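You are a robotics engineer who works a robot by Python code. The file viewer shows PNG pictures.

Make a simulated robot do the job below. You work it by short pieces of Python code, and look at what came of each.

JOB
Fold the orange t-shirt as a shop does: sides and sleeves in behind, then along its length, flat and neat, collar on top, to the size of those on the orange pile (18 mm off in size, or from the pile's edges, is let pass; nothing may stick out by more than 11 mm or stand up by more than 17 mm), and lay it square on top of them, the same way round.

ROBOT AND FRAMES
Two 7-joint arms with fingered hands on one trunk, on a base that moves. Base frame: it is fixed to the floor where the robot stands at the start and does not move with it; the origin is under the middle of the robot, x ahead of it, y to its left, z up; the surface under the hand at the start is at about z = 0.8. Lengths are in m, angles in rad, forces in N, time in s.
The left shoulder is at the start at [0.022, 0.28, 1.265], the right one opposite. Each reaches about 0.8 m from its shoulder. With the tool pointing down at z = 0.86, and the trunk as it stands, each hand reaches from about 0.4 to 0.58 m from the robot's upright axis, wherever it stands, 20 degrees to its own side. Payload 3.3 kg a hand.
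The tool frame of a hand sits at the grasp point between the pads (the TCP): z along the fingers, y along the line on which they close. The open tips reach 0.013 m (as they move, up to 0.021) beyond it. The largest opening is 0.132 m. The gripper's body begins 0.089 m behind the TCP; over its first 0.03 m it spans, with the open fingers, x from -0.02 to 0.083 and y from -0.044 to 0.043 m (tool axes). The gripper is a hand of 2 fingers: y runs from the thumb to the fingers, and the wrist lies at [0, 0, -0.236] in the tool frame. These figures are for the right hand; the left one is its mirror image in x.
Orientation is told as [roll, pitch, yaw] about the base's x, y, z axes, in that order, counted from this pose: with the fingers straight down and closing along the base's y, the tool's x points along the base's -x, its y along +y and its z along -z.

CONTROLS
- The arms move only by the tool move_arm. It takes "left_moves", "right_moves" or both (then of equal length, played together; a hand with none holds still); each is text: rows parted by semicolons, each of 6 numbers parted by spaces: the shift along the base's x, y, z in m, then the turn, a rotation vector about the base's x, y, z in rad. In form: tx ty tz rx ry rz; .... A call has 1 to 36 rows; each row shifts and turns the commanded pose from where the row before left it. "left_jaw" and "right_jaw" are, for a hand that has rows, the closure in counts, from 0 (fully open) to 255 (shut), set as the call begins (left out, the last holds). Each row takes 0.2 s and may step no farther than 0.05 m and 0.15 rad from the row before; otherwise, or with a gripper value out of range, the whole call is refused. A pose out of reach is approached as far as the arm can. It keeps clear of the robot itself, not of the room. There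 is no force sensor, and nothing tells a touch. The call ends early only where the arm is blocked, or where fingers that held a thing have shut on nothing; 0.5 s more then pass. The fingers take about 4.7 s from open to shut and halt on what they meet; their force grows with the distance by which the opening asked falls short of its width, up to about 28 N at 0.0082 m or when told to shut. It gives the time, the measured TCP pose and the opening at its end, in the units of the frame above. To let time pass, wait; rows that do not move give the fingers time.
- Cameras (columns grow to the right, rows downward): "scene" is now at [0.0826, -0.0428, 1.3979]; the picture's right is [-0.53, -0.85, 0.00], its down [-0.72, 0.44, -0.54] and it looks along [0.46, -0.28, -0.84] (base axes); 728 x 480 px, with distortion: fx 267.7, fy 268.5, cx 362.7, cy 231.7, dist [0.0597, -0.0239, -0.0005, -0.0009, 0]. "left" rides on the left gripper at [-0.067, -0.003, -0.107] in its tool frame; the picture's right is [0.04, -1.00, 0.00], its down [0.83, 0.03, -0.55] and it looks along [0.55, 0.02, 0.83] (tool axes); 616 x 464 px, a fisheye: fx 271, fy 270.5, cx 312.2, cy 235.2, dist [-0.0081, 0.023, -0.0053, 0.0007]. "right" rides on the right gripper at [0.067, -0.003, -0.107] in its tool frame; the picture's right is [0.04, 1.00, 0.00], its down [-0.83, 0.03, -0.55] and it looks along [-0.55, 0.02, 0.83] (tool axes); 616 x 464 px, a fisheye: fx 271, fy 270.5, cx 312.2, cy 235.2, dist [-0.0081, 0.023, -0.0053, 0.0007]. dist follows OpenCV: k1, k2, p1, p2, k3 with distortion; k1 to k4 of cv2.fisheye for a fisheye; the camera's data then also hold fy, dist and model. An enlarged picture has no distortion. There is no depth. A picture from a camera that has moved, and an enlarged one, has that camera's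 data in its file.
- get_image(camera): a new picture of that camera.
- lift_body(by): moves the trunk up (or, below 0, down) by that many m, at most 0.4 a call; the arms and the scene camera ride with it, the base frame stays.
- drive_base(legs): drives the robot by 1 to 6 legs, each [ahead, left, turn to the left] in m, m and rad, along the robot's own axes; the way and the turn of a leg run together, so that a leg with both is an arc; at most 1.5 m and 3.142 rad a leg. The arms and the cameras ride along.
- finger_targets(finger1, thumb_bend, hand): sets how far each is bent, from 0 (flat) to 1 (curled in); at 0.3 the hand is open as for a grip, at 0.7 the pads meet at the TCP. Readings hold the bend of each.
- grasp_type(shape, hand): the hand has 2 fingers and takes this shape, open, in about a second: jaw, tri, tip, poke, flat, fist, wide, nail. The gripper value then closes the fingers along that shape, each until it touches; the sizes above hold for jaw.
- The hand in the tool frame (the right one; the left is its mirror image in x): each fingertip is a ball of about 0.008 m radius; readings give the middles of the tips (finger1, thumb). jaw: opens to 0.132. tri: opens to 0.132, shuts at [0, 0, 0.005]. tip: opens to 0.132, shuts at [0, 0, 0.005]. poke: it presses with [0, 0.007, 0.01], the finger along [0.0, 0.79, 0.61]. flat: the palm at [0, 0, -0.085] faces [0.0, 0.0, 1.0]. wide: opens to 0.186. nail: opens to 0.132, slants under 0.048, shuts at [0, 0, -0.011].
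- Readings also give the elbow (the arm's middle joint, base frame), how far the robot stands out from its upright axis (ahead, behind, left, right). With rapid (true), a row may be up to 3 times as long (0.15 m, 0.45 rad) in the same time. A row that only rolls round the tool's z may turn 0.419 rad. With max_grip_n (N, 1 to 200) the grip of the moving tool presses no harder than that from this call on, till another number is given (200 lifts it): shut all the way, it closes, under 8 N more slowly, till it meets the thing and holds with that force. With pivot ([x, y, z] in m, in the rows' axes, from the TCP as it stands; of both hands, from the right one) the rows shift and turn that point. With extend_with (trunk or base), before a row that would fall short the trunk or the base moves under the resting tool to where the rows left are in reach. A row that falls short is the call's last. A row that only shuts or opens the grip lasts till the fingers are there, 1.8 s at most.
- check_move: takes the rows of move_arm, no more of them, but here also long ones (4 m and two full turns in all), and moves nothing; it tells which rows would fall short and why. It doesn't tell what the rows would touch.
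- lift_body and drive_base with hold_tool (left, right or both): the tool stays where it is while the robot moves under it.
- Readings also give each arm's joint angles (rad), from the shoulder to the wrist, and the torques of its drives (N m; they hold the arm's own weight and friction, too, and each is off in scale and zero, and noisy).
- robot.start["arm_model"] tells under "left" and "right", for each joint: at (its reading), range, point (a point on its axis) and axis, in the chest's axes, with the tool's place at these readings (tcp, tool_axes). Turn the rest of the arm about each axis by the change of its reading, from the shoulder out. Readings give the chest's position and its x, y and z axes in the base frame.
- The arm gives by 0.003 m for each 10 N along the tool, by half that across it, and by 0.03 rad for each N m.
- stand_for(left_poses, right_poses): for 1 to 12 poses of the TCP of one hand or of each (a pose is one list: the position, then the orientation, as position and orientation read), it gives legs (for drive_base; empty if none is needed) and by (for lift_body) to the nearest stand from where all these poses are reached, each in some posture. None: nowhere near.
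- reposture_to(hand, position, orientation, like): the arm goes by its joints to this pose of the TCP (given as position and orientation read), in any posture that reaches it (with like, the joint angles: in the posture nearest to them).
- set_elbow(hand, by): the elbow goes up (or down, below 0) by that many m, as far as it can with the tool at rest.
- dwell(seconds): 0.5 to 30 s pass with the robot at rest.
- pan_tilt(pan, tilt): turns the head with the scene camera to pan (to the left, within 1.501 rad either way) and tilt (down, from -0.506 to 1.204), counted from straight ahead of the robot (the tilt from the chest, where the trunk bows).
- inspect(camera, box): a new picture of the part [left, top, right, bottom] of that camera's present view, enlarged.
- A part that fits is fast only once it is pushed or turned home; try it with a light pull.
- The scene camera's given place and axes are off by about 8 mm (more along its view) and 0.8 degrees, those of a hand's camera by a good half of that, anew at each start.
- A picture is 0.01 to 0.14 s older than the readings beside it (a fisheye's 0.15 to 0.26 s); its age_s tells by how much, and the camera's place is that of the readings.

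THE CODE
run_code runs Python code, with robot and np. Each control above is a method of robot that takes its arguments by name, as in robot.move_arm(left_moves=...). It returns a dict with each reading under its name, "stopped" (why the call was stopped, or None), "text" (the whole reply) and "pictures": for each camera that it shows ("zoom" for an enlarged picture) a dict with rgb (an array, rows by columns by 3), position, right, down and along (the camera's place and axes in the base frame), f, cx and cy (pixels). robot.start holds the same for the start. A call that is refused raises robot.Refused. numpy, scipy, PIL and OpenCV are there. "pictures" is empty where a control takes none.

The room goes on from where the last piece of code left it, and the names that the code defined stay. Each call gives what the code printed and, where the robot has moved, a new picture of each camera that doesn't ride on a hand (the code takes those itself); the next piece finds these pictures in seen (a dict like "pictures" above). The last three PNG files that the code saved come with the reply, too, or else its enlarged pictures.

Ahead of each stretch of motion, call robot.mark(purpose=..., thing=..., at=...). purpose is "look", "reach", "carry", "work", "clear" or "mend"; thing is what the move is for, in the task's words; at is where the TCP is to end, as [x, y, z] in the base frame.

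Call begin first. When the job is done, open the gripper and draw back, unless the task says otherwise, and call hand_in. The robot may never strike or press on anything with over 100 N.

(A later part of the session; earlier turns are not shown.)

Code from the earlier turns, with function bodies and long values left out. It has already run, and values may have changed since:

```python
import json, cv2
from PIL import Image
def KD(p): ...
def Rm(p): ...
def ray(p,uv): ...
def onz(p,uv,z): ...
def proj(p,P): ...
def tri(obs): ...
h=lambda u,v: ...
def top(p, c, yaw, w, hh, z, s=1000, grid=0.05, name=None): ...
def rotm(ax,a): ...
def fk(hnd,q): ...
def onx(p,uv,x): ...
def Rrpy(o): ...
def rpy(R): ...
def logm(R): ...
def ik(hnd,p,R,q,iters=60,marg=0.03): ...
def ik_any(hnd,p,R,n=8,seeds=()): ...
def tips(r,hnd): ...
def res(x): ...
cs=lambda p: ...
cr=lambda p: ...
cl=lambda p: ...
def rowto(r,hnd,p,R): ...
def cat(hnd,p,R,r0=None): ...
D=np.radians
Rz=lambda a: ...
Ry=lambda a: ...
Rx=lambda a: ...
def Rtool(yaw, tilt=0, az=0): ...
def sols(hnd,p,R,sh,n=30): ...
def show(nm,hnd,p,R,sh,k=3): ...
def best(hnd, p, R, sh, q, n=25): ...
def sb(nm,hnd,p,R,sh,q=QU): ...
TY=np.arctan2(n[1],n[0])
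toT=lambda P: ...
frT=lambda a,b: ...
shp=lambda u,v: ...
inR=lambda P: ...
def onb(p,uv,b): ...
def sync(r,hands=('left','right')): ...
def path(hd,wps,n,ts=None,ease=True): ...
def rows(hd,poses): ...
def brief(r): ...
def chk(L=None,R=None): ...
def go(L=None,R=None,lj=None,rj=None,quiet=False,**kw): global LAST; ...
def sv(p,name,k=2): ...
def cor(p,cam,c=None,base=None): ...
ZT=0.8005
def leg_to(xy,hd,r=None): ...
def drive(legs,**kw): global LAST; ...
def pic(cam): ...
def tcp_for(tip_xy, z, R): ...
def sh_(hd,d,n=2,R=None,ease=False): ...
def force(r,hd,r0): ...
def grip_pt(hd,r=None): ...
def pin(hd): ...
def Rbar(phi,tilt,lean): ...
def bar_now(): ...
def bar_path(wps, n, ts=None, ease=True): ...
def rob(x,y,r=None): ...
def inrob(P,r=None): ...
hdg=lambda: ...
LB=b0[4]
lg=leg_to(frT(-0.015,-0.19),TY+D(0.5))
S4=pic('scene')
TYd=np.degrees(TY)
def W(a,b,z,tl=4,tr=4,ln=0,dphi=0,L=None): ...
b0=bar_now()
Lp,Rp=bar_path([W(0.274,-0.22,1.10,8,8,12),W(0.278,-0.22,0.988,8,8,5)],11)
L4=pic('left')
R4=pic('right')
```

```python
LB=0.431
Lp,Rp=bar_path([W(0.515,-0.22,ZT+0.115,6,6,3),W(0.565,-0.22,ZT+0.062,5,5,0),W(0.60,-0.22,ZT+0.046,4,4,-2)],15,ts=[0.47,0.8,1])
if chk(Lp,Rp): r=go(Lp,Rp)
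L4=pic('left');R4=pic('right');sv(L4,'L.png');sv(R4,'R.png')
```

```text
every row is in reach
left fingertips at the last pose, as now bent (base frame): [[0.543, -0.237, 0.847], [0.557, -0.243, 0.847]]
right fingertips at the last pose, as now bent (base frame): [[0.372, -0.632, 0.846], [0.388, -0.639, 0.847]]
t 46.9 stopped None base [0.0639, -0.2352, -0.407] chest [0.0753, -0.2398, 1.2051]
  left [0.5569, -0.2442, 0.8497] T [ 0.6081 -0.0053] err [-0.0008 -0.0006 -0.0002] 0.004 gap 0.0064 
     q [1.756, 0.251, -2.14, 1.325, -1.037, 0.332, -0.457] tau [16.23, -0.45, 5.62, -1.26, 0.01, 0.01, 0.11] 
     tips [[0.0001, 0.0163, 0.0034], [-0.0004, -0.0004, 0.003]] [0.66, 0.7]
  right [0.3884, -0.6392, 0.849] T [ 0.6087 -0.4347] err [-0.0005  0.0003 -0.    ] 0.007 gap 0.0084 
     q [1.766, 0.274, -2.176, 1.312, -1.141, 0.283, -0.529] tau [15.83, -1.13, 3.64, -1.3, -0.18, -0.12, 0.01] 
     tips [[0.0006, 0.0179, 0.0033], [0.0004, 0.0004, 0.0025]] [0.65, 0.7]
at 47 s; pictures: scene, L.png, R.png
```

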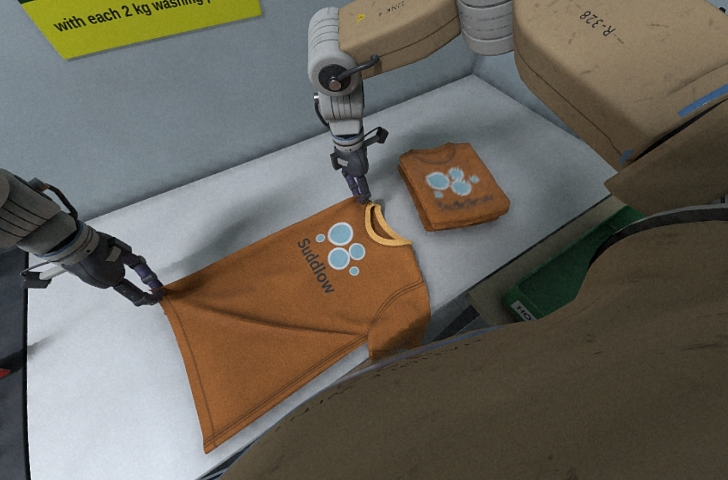

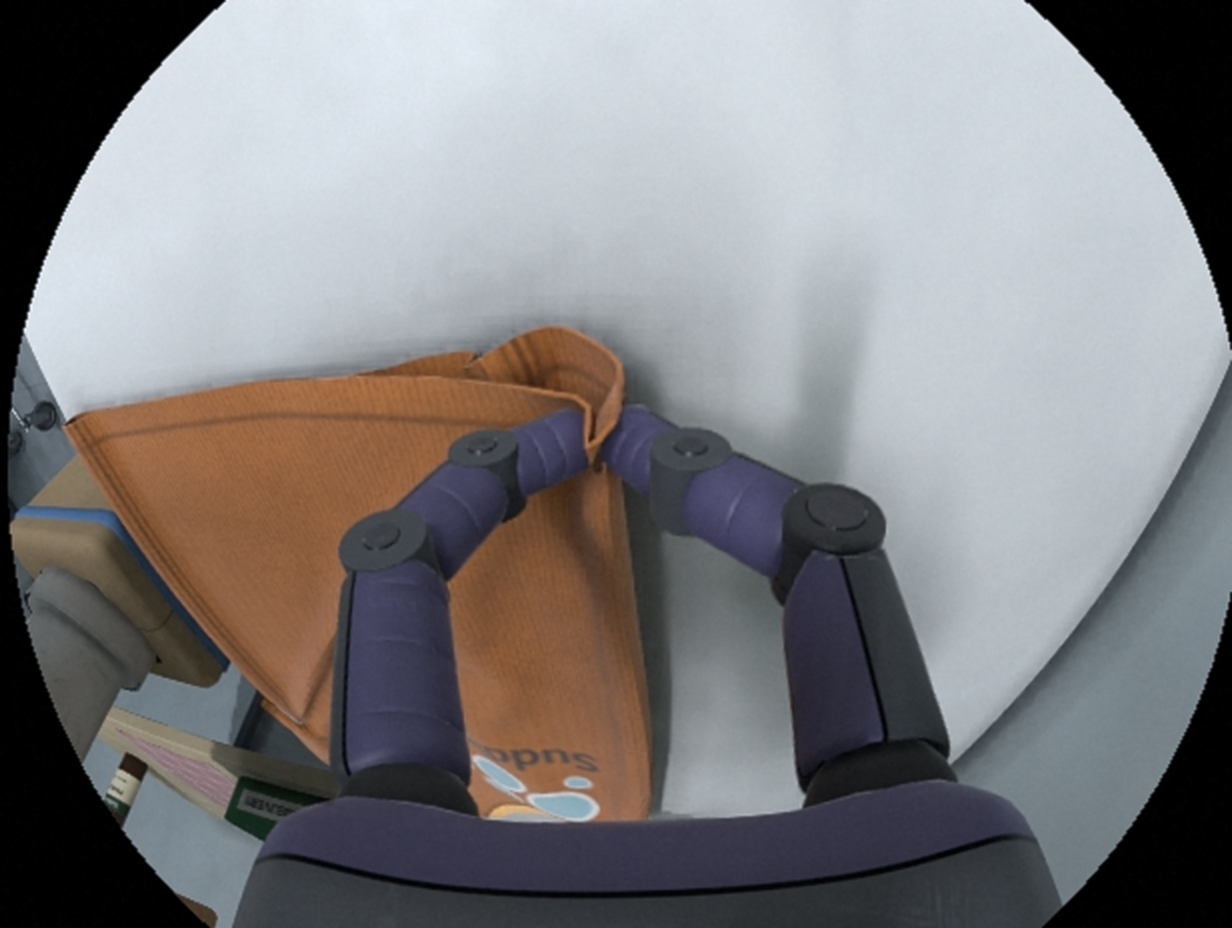

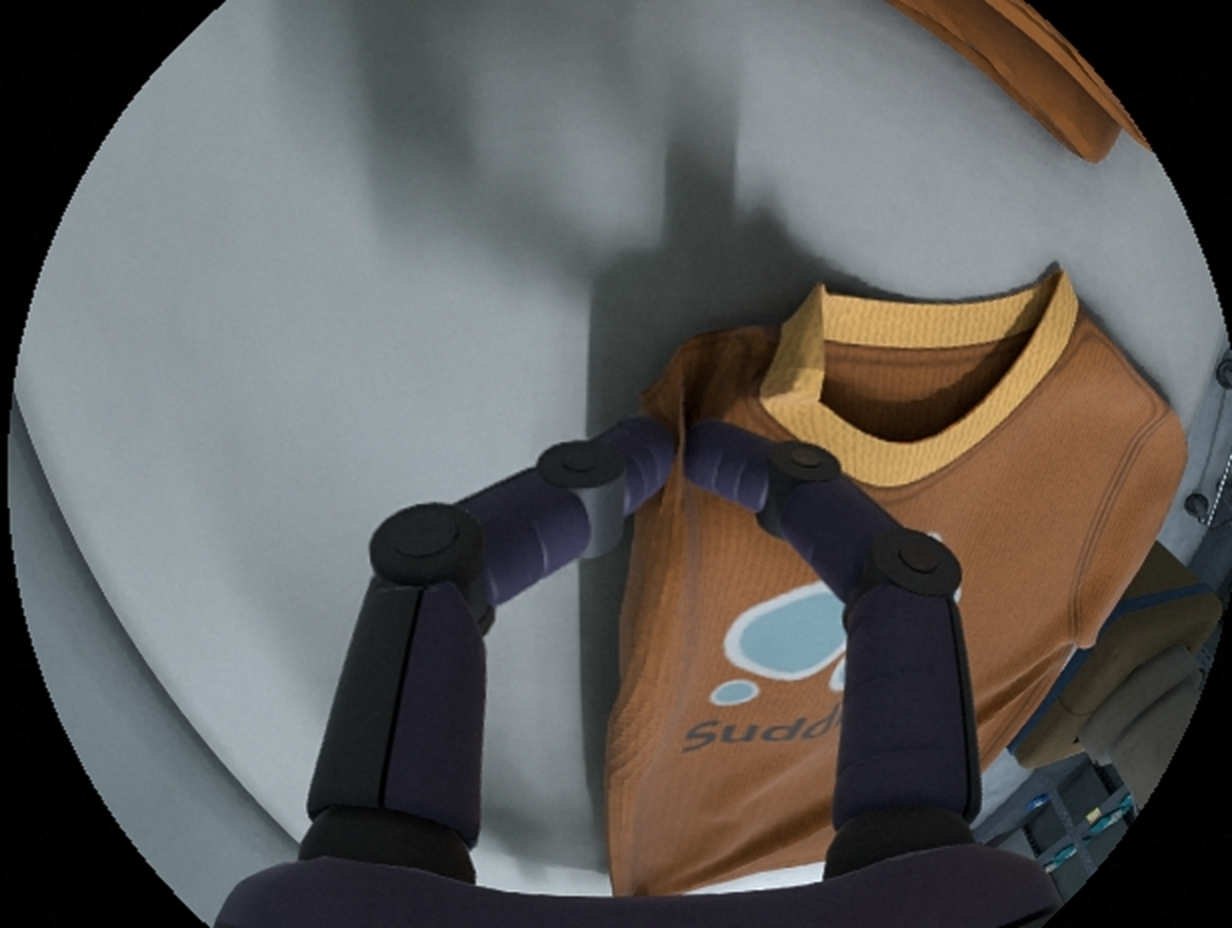

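```python
def zoom(cam,box):
    B=Rm(robot.get_image(camera=cam)['pictures'][cam]);p=robot.inspect(camera=cam,box=box)['pictures']['zoom'];p['B']=B;return cor(p,cam)
Z=zoom('scene',[140,170,460,470])
top(Z,frT(0.5,-0.25),TY,0.7,0.5,0.805,s=1600,name='t1.png')
a=robot.inspect(camera='left',box=[200,150,330,250]);Image.fromarray(a['pictures']['zoom']['rgb']).save('t2.png')
for ap,ln in((0.655,-3),(0.665,0),(0.675,3)):
    Lp,Rp=bar_path([W(ap,-0.22,ZT+0.018,3,3,ln)],8);chk(Lp,Rp)
```

```text
every row is in reach
left fingertips at the last pose, as now bent (base frame): [[0.593, -0.259, 0.819], [0.608, -0.265, 0.818]]
right fingertips at the last pose, as now bent (base frame): [[0.423, -0.654, 0.818], [0.438, -0.661, 0.819]]
every row is in reach
left fingertips at the last pose, as now bent (base frame): [[0.602, -0.262, 0.819], [0.617, -0.269, 0.819]]
right fingertips at the last pose, as now bent (base frame): [[0.431, -0.658, 0.818], [0.447, -0.665, 0.819]]
every row is in reach
left fingertips at the last pose, as now bent (base frame): [[0.612, -0.266, 0.819], [0.626, -0.273, 0.82]]
right fingertips at the last pose, as now bent (base frame): [[0.441, -0.662, 0.818], [0.456, -0.669, 0.82]]
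at 47 s; pictures: scene, t1.png, t2.png
```

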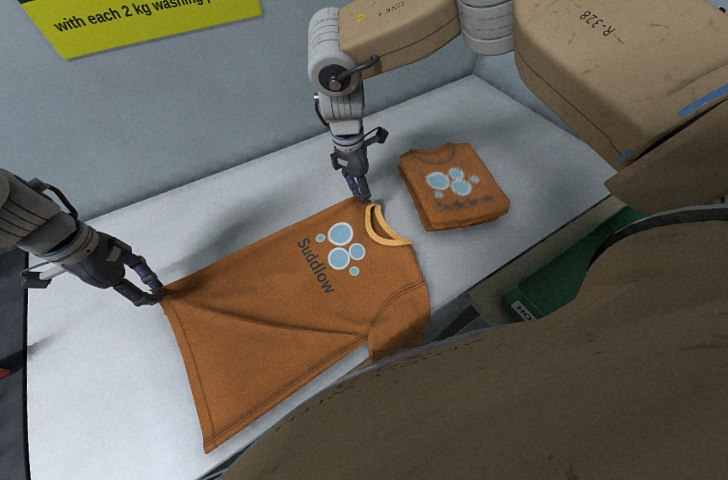

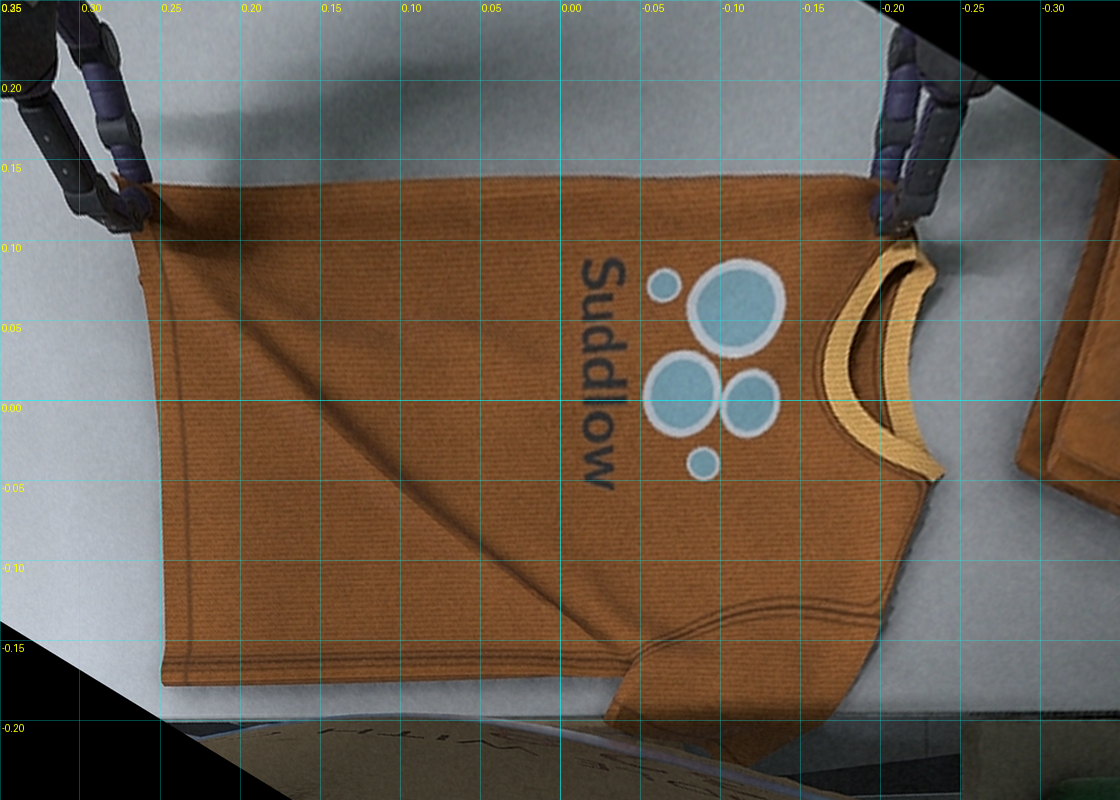

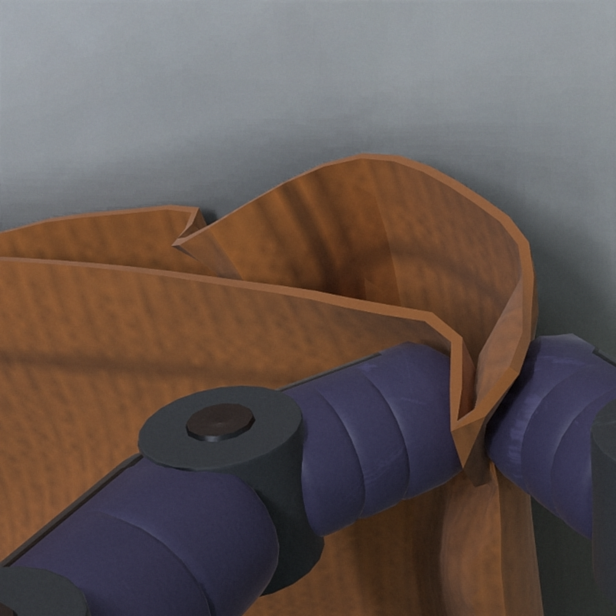

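```python
Lp,Rp=bar_path([W(0.622,-0.22,ZT+0.033,3,3,-4),W(0.638,-0.22,ZT+0.019,2,2,-7)],7)
if chk(Lp,Rp): r=go(Lp,Rp)
a=robot.inspect(camera='left',box=[200,150,330,250]);Image.fromarray(a['pictures']['zoom']['rgb']).save('t2.png')
a=robot.inspect(camera='right',box=[290,130,440,280]);Image.fromarray(a['pictures']['zoom']['rgb']).save('t3.png')
Z=zoom('scene',[140,170,460,470])
top(Z,frT(0.5,-0.25),TY,0.7,0.5,0.805,s=1600,name='t1.png')
```

```text
every row is in reach
left fingertips at the last pose, as now bent (base frame): [[0.578, -0.252, 0.821], [0.592, -0.258, 0.819]]
right fingertips at the last pose, as now bent (base frame): [[0.407, -0.647, 0.82], [0.423, -0.654, 0.819]]
t 49.5 stopped None base [0.0639, -0.2352, -0.407] chest [0.0756, -0.2399, 1.2042]
  left [0.5926, -0.258, 0.8217] T [ 0.6463 -0.0039] err [-0.0002  0.0008 -0.0004] 0.004 gap 0.0064 
     q [1.6, -0.063, -2.389, 0.641, -1.068, 0.738, -0.716] tau [17.08, -1.43, 2.82, -3.09, 0.01, 0.19, 0.08] 
     tips [[0.0001, 0.0163, 0.0034], [-0.0004, -0.0004, 0.003]] [0.66, 0.7]
  right [0.4256, -0.6544, 0.8206] T [ 0.6488 -0.434 ] err [ 0.0016  0.0002 -0.0006] 0.008 gap 0.0084 
     q [1.592, -0.003, -2.409, 0.616, -1.129, 0.703, -0.843] tau [17.04, -0.65, 1.31, -2.69, -0.22, -0.03, 0.06] 
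     tips [[0.0006, 0.0179, 0.0033], [0.0004, 0.0018, 0.0021]] [0.65, 0.7]
at 50 s; pictures: scene, t2.png, t3.png, t1.png
```

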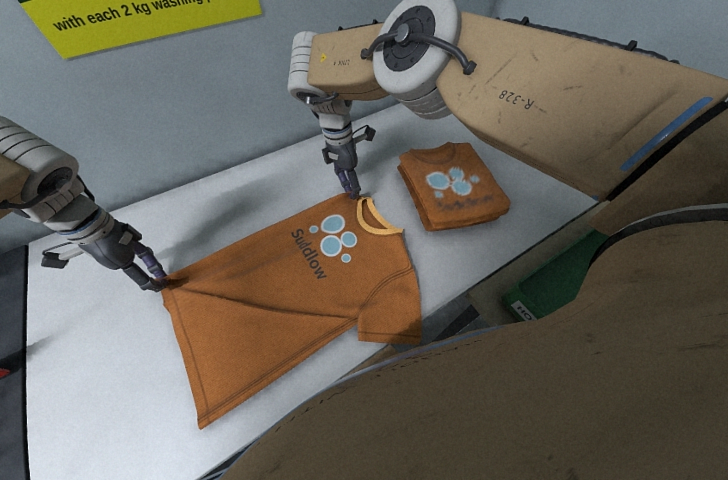

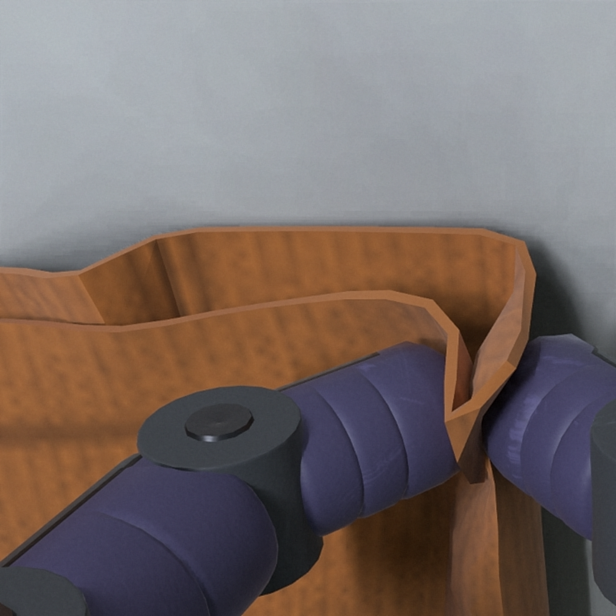

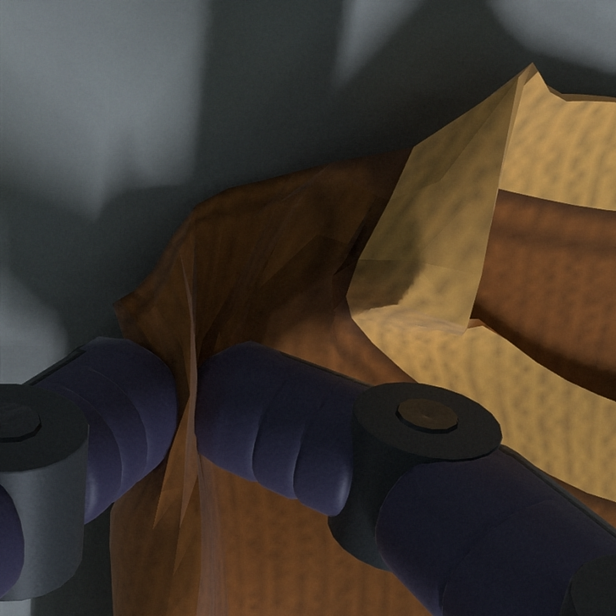

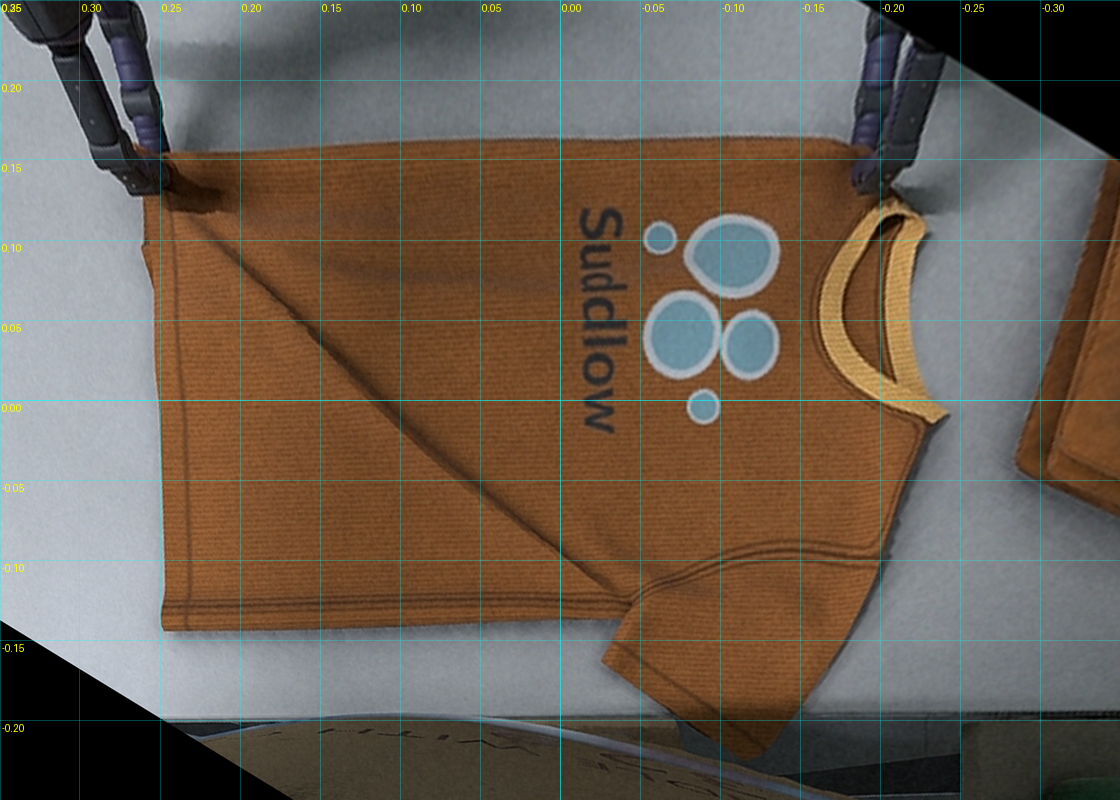

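```python
a=robot.inspect(camera='left',box=[110,150,230,250]);Image.fromarray(a['pictures']['zoom']['rgb']).resize((1000,1000),Image.LANCZOS).save('t2.png')
L4=pic('left');sv(L4,'L.png')
top(L4,frT(0.52,0.0),TY,0.2,0.36,0.805,s=3000,grid=0.02,name='t3.png')
```

```text
at 50 s; pictures: t2.png, L.png, t3.png
```

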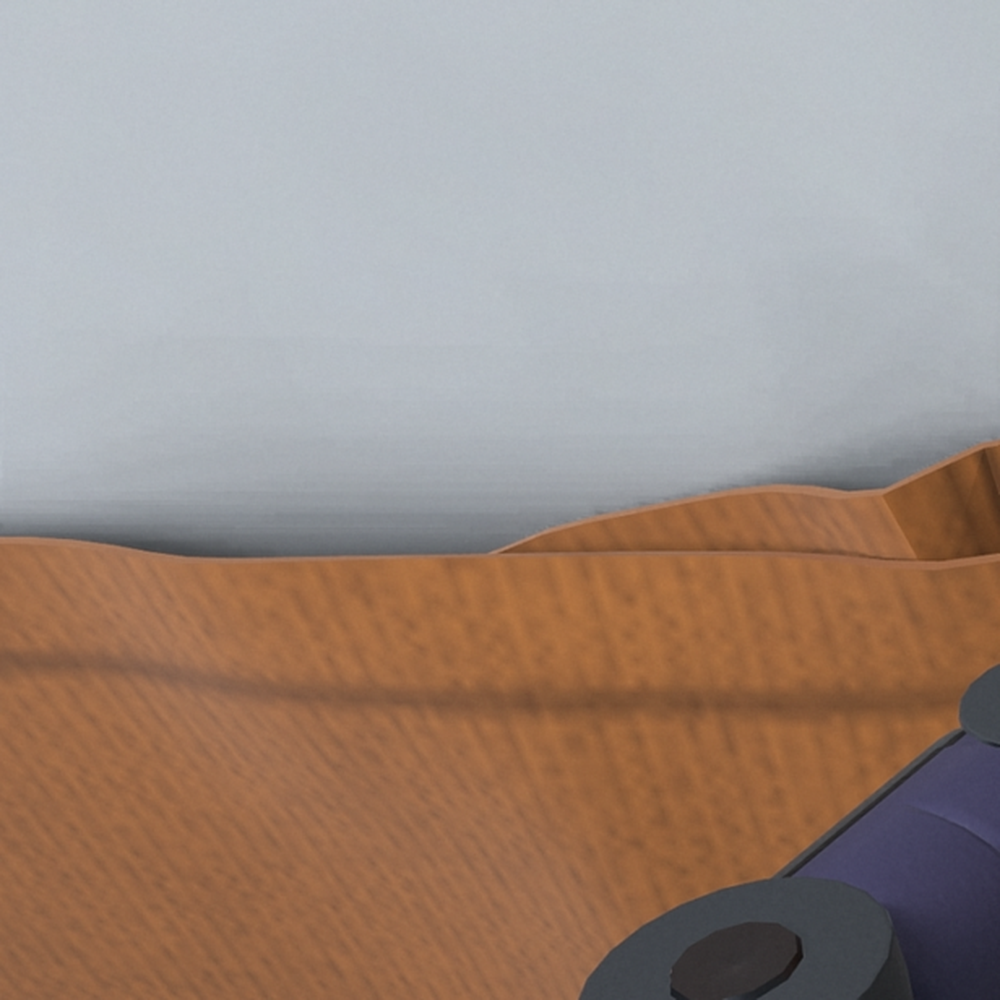

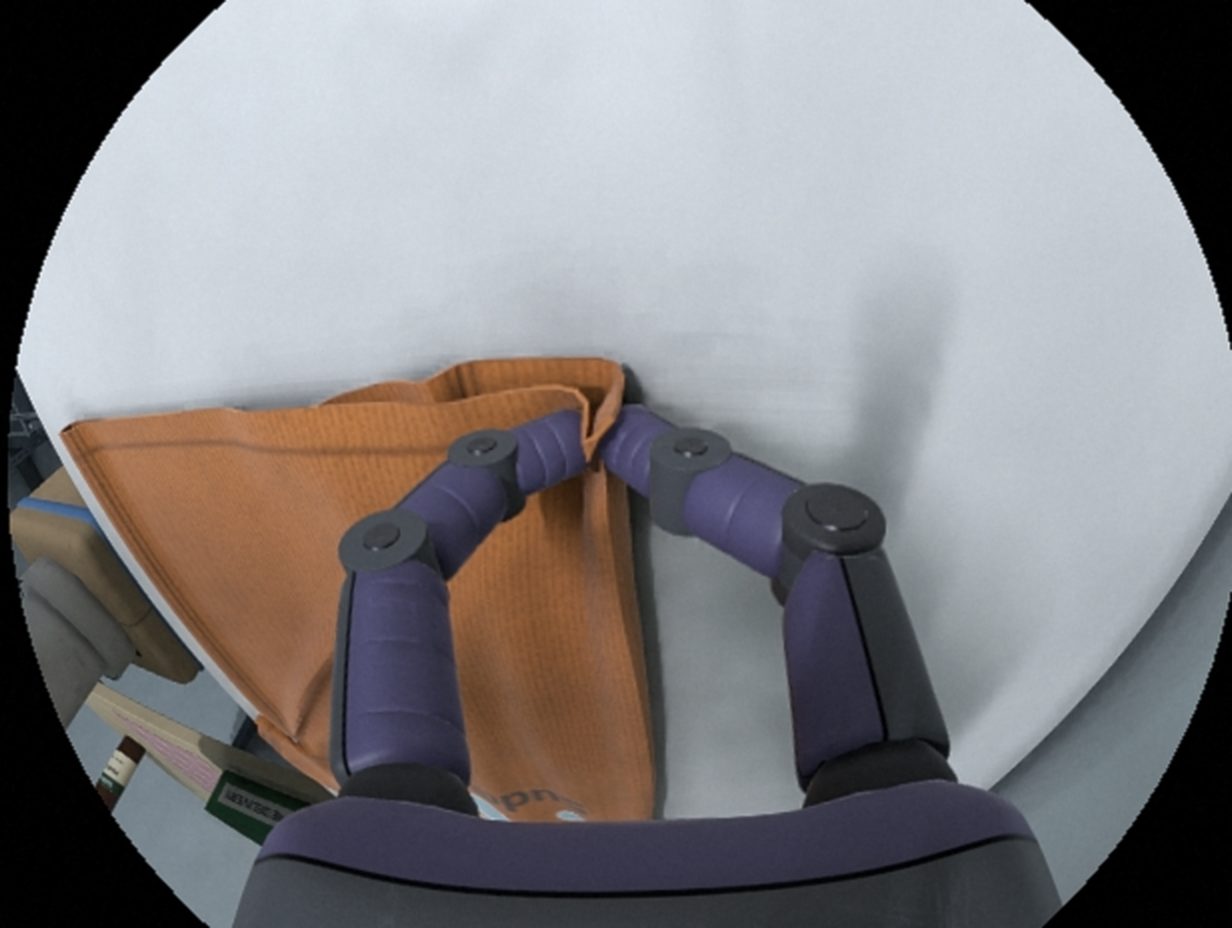

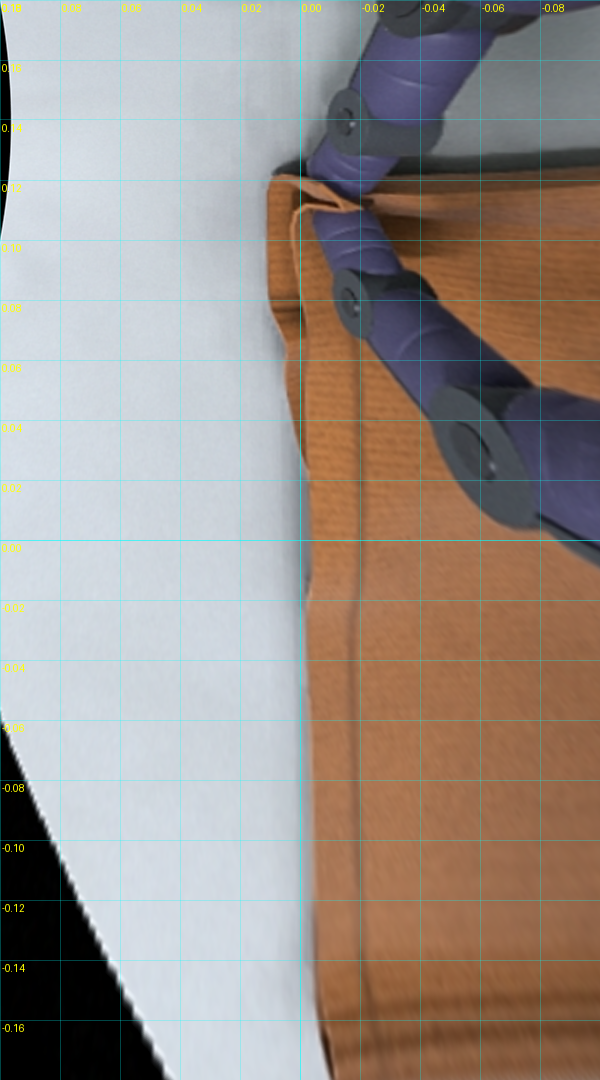

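```python
robot.mark(purpose='clear',thing='orange t-shirt (left crease)',at=[*map(float,frT(0.6,-0.22)),0.88])
Lp,Rp=bar_path([W(0.653,-0.22,ZT+0.022,2,2,0),W(0.648,-0.22,ZT+0.06,1,1,3),W(0.58,-0.22,ZT+0.10,0,0,5),W(0.49,-0.22,ZT+0.10,0,0,5)],17,ts=[0.4,0.6,0.8,1],ease=False)
if chk(Lp,Rp): r=go(Lp,Rp,110,139)
L5=pic('left');R5=pic('right')
Z=zoom('scene',[140,170,460,470])
top(Z,frT(0.5,-0.25),TY,0.7,0.5,0.805,s=1600,name='t1.png')
top(L5,frT(0.5,-0.25),TY,0.7,0.5,0.805,s=1600,name='t2.png')
top(R5,frT(0.5,-0.25),TY,0.7,0.5,0.805,s=1600,name='t3.png')
```

```text
every row is in reach
left fingertips at the last pose, as now bent (base frame): [[0.441, -0.194, 0.9], [0.456, -0.2, 0.902]]
right fingertips at the last pose, as now bent (base frame): [[0.271, -0.589, 0.899], [0.286, -0.595, 0.902]]
t 54.4 stopped None base [0.0639, -0.2352, -0.407] chest [0.0742, -0.2396, 1.2046]
  left [0.4561, -0.1999, 0.9043] T [ 0.498  -0.0042] err [ 0.      0.0005 -0.0006] 0.002 gap 0.076 
     q [1.922, 0.41, -1.984, 2.112, -1.19, 0.026, 0.093] tau [13.39, -1.18, 6.35, -0.64, -0.1, 0.01, 0.08] 
     tips [[-0.0008, 0.0456, 0.0051], [-0.0002, -0.0467, 0.0047]] [0.47, 0.47]
  right [0.2874, -0.596, 0.9035] T [ 0.4988 -0.4347] err [ 0.0001  0.0003 -0.0007] 0.002 gap 0.06 
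     q [1.911, 0.616, -1.986, 2.159, -1.236, 0.0, -0.065] tau [11.84, -0.83, 4.48, 0.05, -0.09, -0.14, 0.03] 
     tips [[-0.0001, 0.0374, 0.0052], [0.0004, -0.0388, 0.0043]] [0.52, 0.52]
at 54 s; pictures: scene, t1.png, t2.png, t3.png
```

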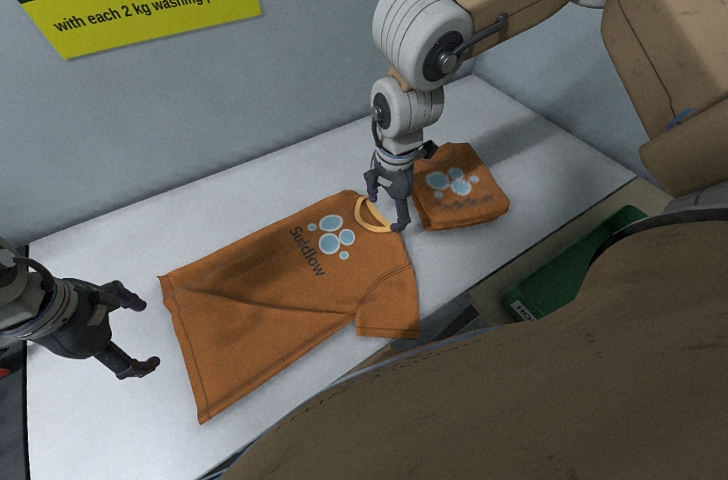

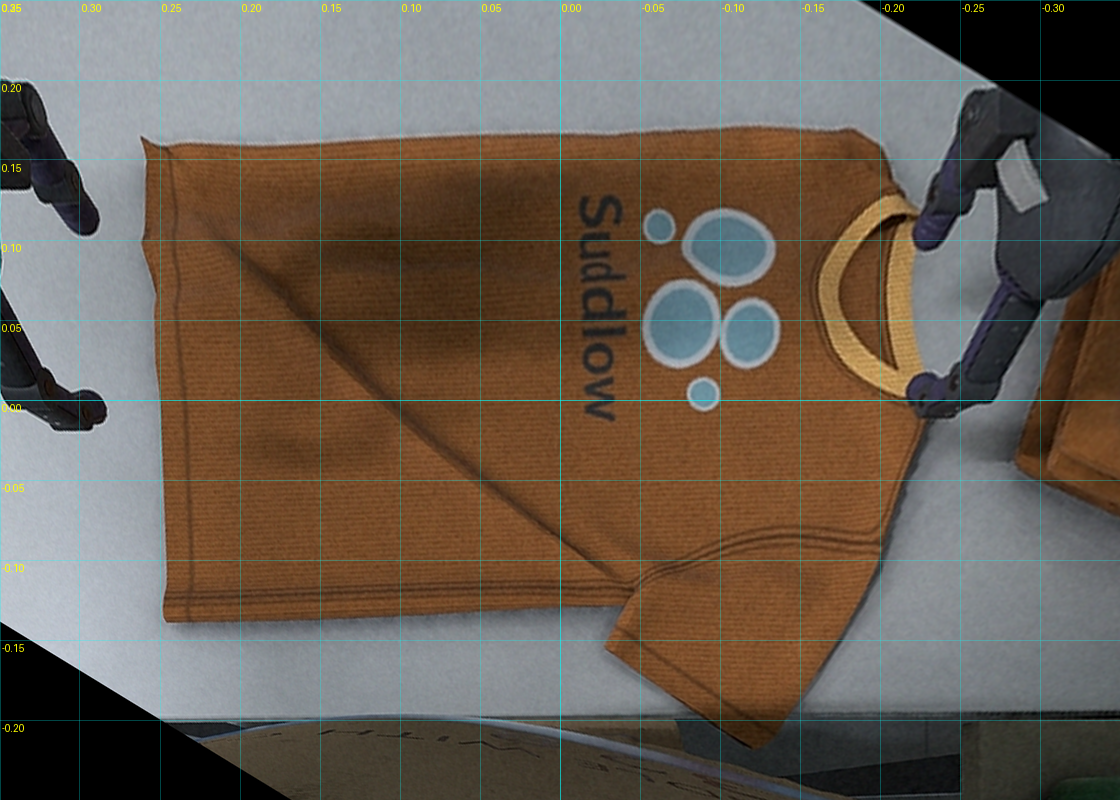

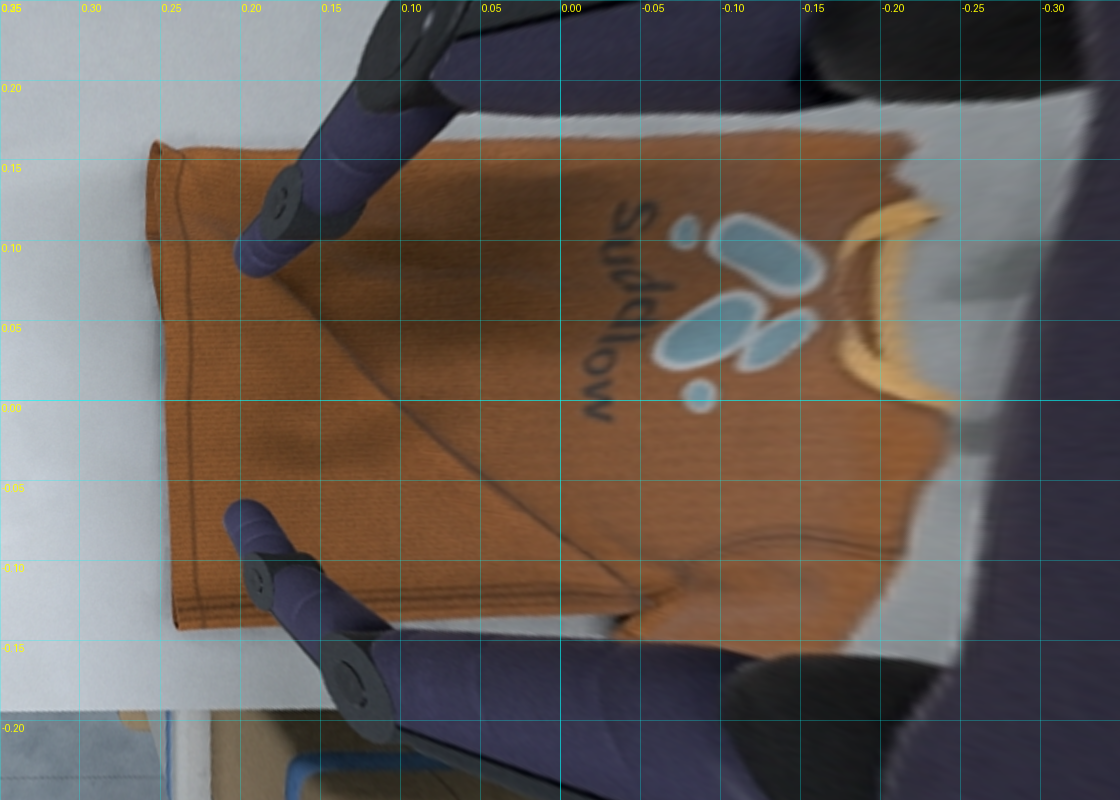

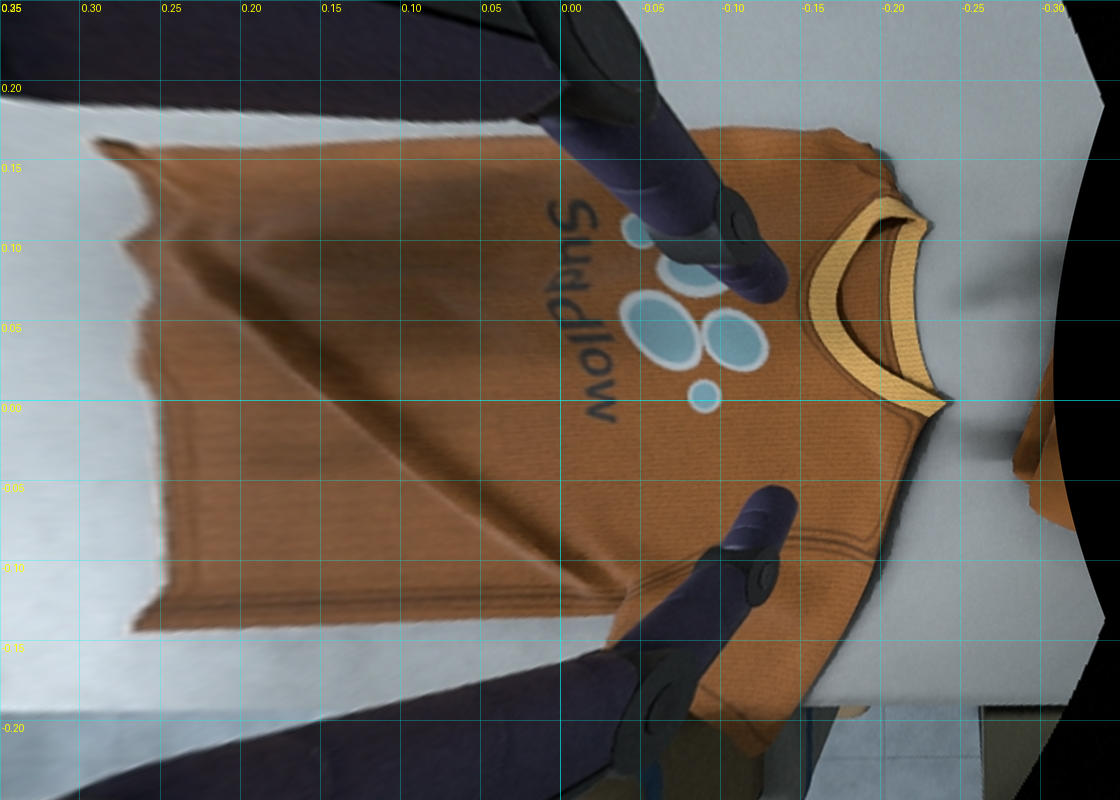

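```python
ZA=zoom('left',[215,225,400,410]);ZB=zoom('right',[225,205,430,430])
sv(ZA,'t1.png',2);sv(ZB,'t2.png',2);sv(Z,'t3.png',2)
```

```text
at 54 s; pictures: t1.png, t2.png, t3.png
```

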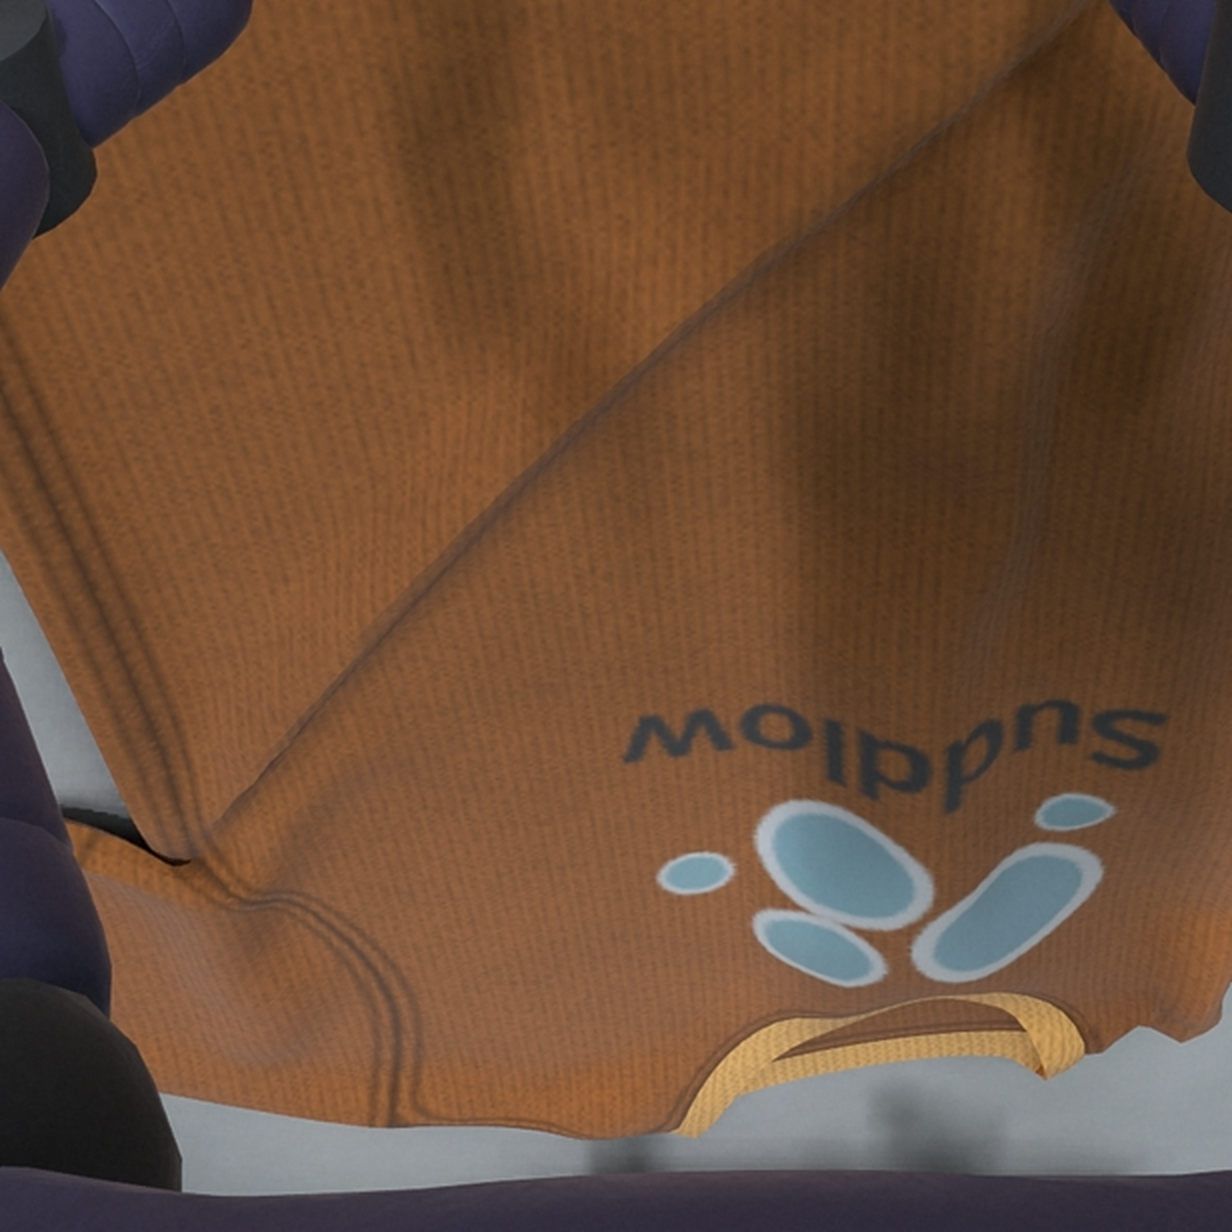

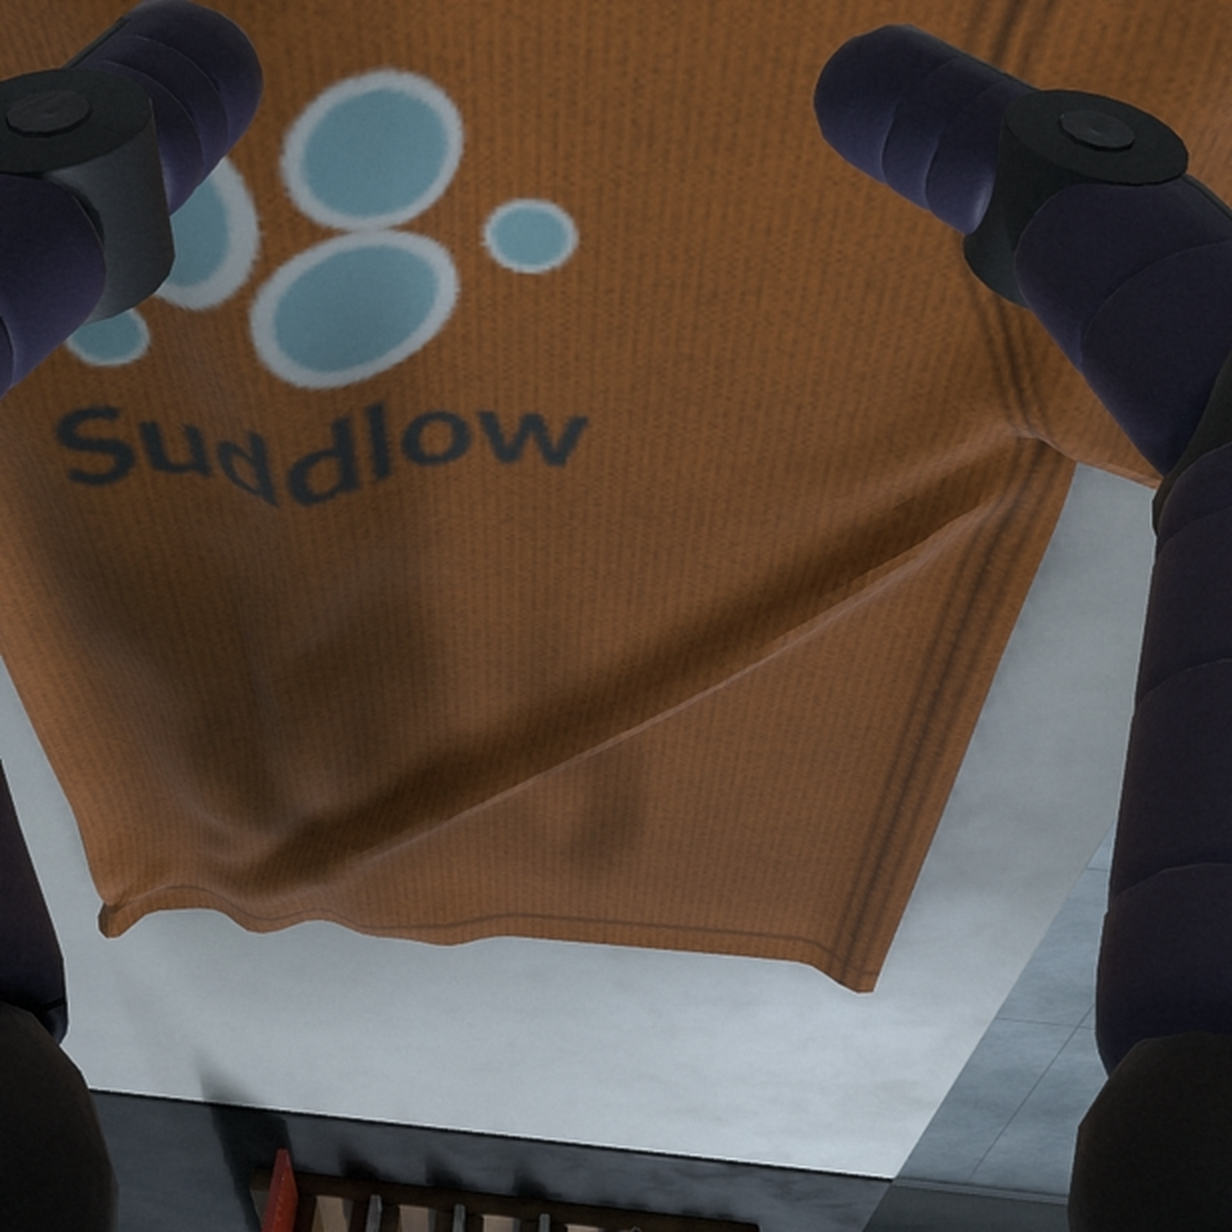

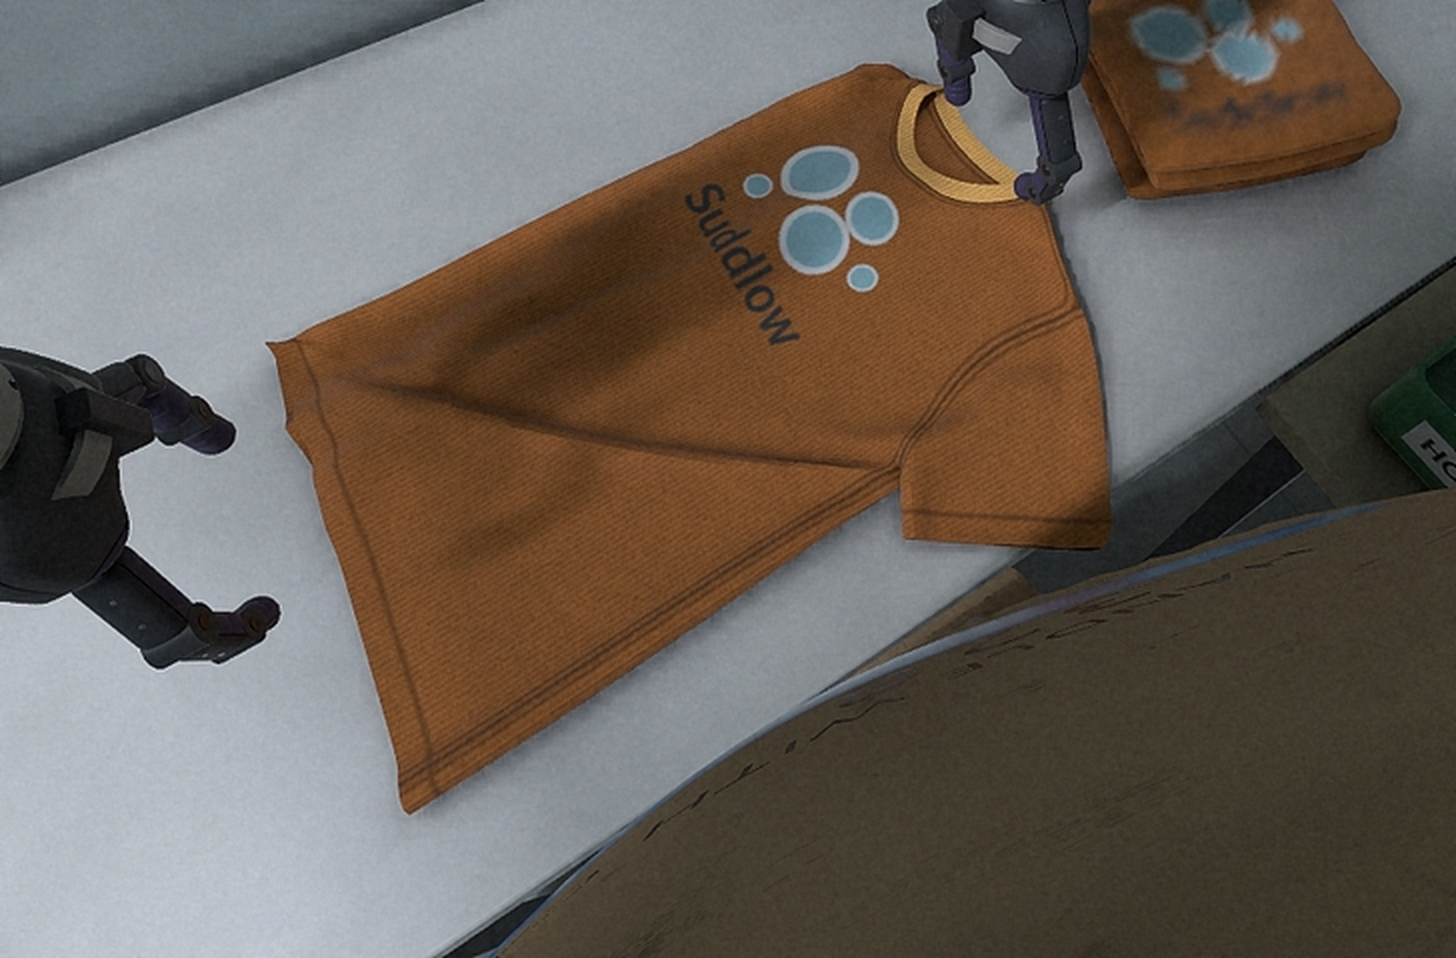

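```python
k=lambda u,v:(u/2-.25,v/2-.25)
for nm,a,b,c in(('small R',(696,872),(531,236),(862,277)),('mid',(843,865),(355,309),(814,239)),('small L',(1074,812),(107,338),(758,185)),('d top',(949,812),(272,503),None),('hem tip',None,(110,935),(268,342))):
    o=[(p,k(*uv)) for p,uv in((ZA,a),(ZB,b),(Z,c)) if uv]
    X,e=tri(o);print(nm,toT(X),X[2],e)
def rect(p,c,yaw,w,hh,z,s):
    ea_=np.array([np.cos(yaw),np.sin(yaw),0]);eb_=np.array([-np.sin(yaw),np.cos(yaw),0])
    Wd,Hh=int(w*s),int(hh*s);uu,vv=np.meshgrid(np.arange(Wd),np.arange(Hh))
    P=np.array([c[0],c[1],z])+((Hh/2-vv)/s)[...,None]*ea_+((Wd/2-uu)/s)[...,None]*eb_
    uv=proj(p,P.reshape(-1,3)).reshape(Hh,Wd,2).astype(np.float32)
    return cv2.remap(p['rgb'].astype(np.float32).mean(2),uv[...,0],uv[...,1],cv2.INTER_LINEAR)
def sweep(ps,c,yaw,w,hh,zs,s=800,win=7,name='hm.png'):
    sc=[]
    for z in zs:
        N=[]
        for p in ps:
            g=np.log(rect(p,c,yaw,w,hh,z,s)+5);g=cv2.GaussianBlur(g,(0,0),0.8)-cv2.GaussianBlur(g,(0,0),3)
            N.append(g/np.sqrt(cv2.GaussianBlur(g*g,(0,0),win)+1e-6))
        sc.append(sum(cv2.GaussianBlur(N[i]*N[j],(0,0),win) for i in range(len(N)) for j in range(i)))
    sc=np.array(sc);hm=np.array(zs)[sc.argmax(0)];cf=sc.max(0)
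    im=cv2.applyColorMap(np.uint8(255*(hm-zs[0])/(zs[-1]-zs[0])),cv2.COLORMAP_TURBO)[...,::-1]
    im=np.uint8(im*np.clip(cf/0.3,0,1)[...,None]);Image.fromarray(im).resize((im.shape[1]*2,im.shape[0]*2),0).save(name);return hm,cf
hm,cf=sweep([ZA,ZB,Z],frT(0.5,-0.25),TY,0.7,0.5,np.arange(0.798,0.8385,0.001))
print(np.round((hm[60:300:12,120:460:30]-ZT)*1000).astype(int))
```

```text
small R [ 0.5033 -0.3394] 0.8048454678905675 [0.0006, 0.0014, 0.001]
mid [ 0.5408 -0.3234] 0.8156312488027997 [0.0004, 0.0007, 0.0007]
small L [ 0.5996 -0.3094] 0.8166940837808748 [0.0008, 0.0009, 0.0012]
d top [ 0.5598 -0.2737] 0.831442777025732 [0.001, 0.001]
hem tip [0.649 0.003] 0.8206780192381986 [0.002, 0.002]
[[-2 -2  0 -2  1 23 -2 -2 -2 10 -2  3]
 [-2  2  6 -2 16 31 -2 -2 28 15 28  7]
 [33 33 15 35 23 38 -2 38 33 19 34  7]
 [35 38 15 21 25 13 12  3 -2  3 20 10]
 [17 -2 24 17 25 20 19 17 11  3  8 14]
 [14 -2 27 21 25  5 18 15 13 -2  7 14]
 [20 13 21 20 17 14 15 15 29 21  0  2]
 [20 13 19 24 31 11 21 24 24 22 13  2]
 [33 13 25  1 34 16 22 23 24 21  8  2]
 [29 21 10  1  7  8 15  8 21 19  8  2]
 [34 20 10  6  5  9  7  8 11 10  7  2]
 [33 21 19  6  5  5  5  7  5  9  7  7]
 [29  8 19 13  5  5  5  5  5  4  5  9]
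 [28  8  7 18  6  5  6  5  5  4  5 13]
 [28  9  6 18 10  5  5  5  5  4  5 12]
 [18  8  6 18 10  5  5  5  5  4  5 10]
 [18  9  5  5 17 11  5  5  5  5  5 10]
 [21 -2  5  5  6 16  8  5  5  5  5 10]
 [21 -1  5  5  6 16  9 13  5  5  5 10]
 [ 8 -2 13  7  6  7 14 13  5 11  8  9]]
at 54 s; pictures: hm.png
```

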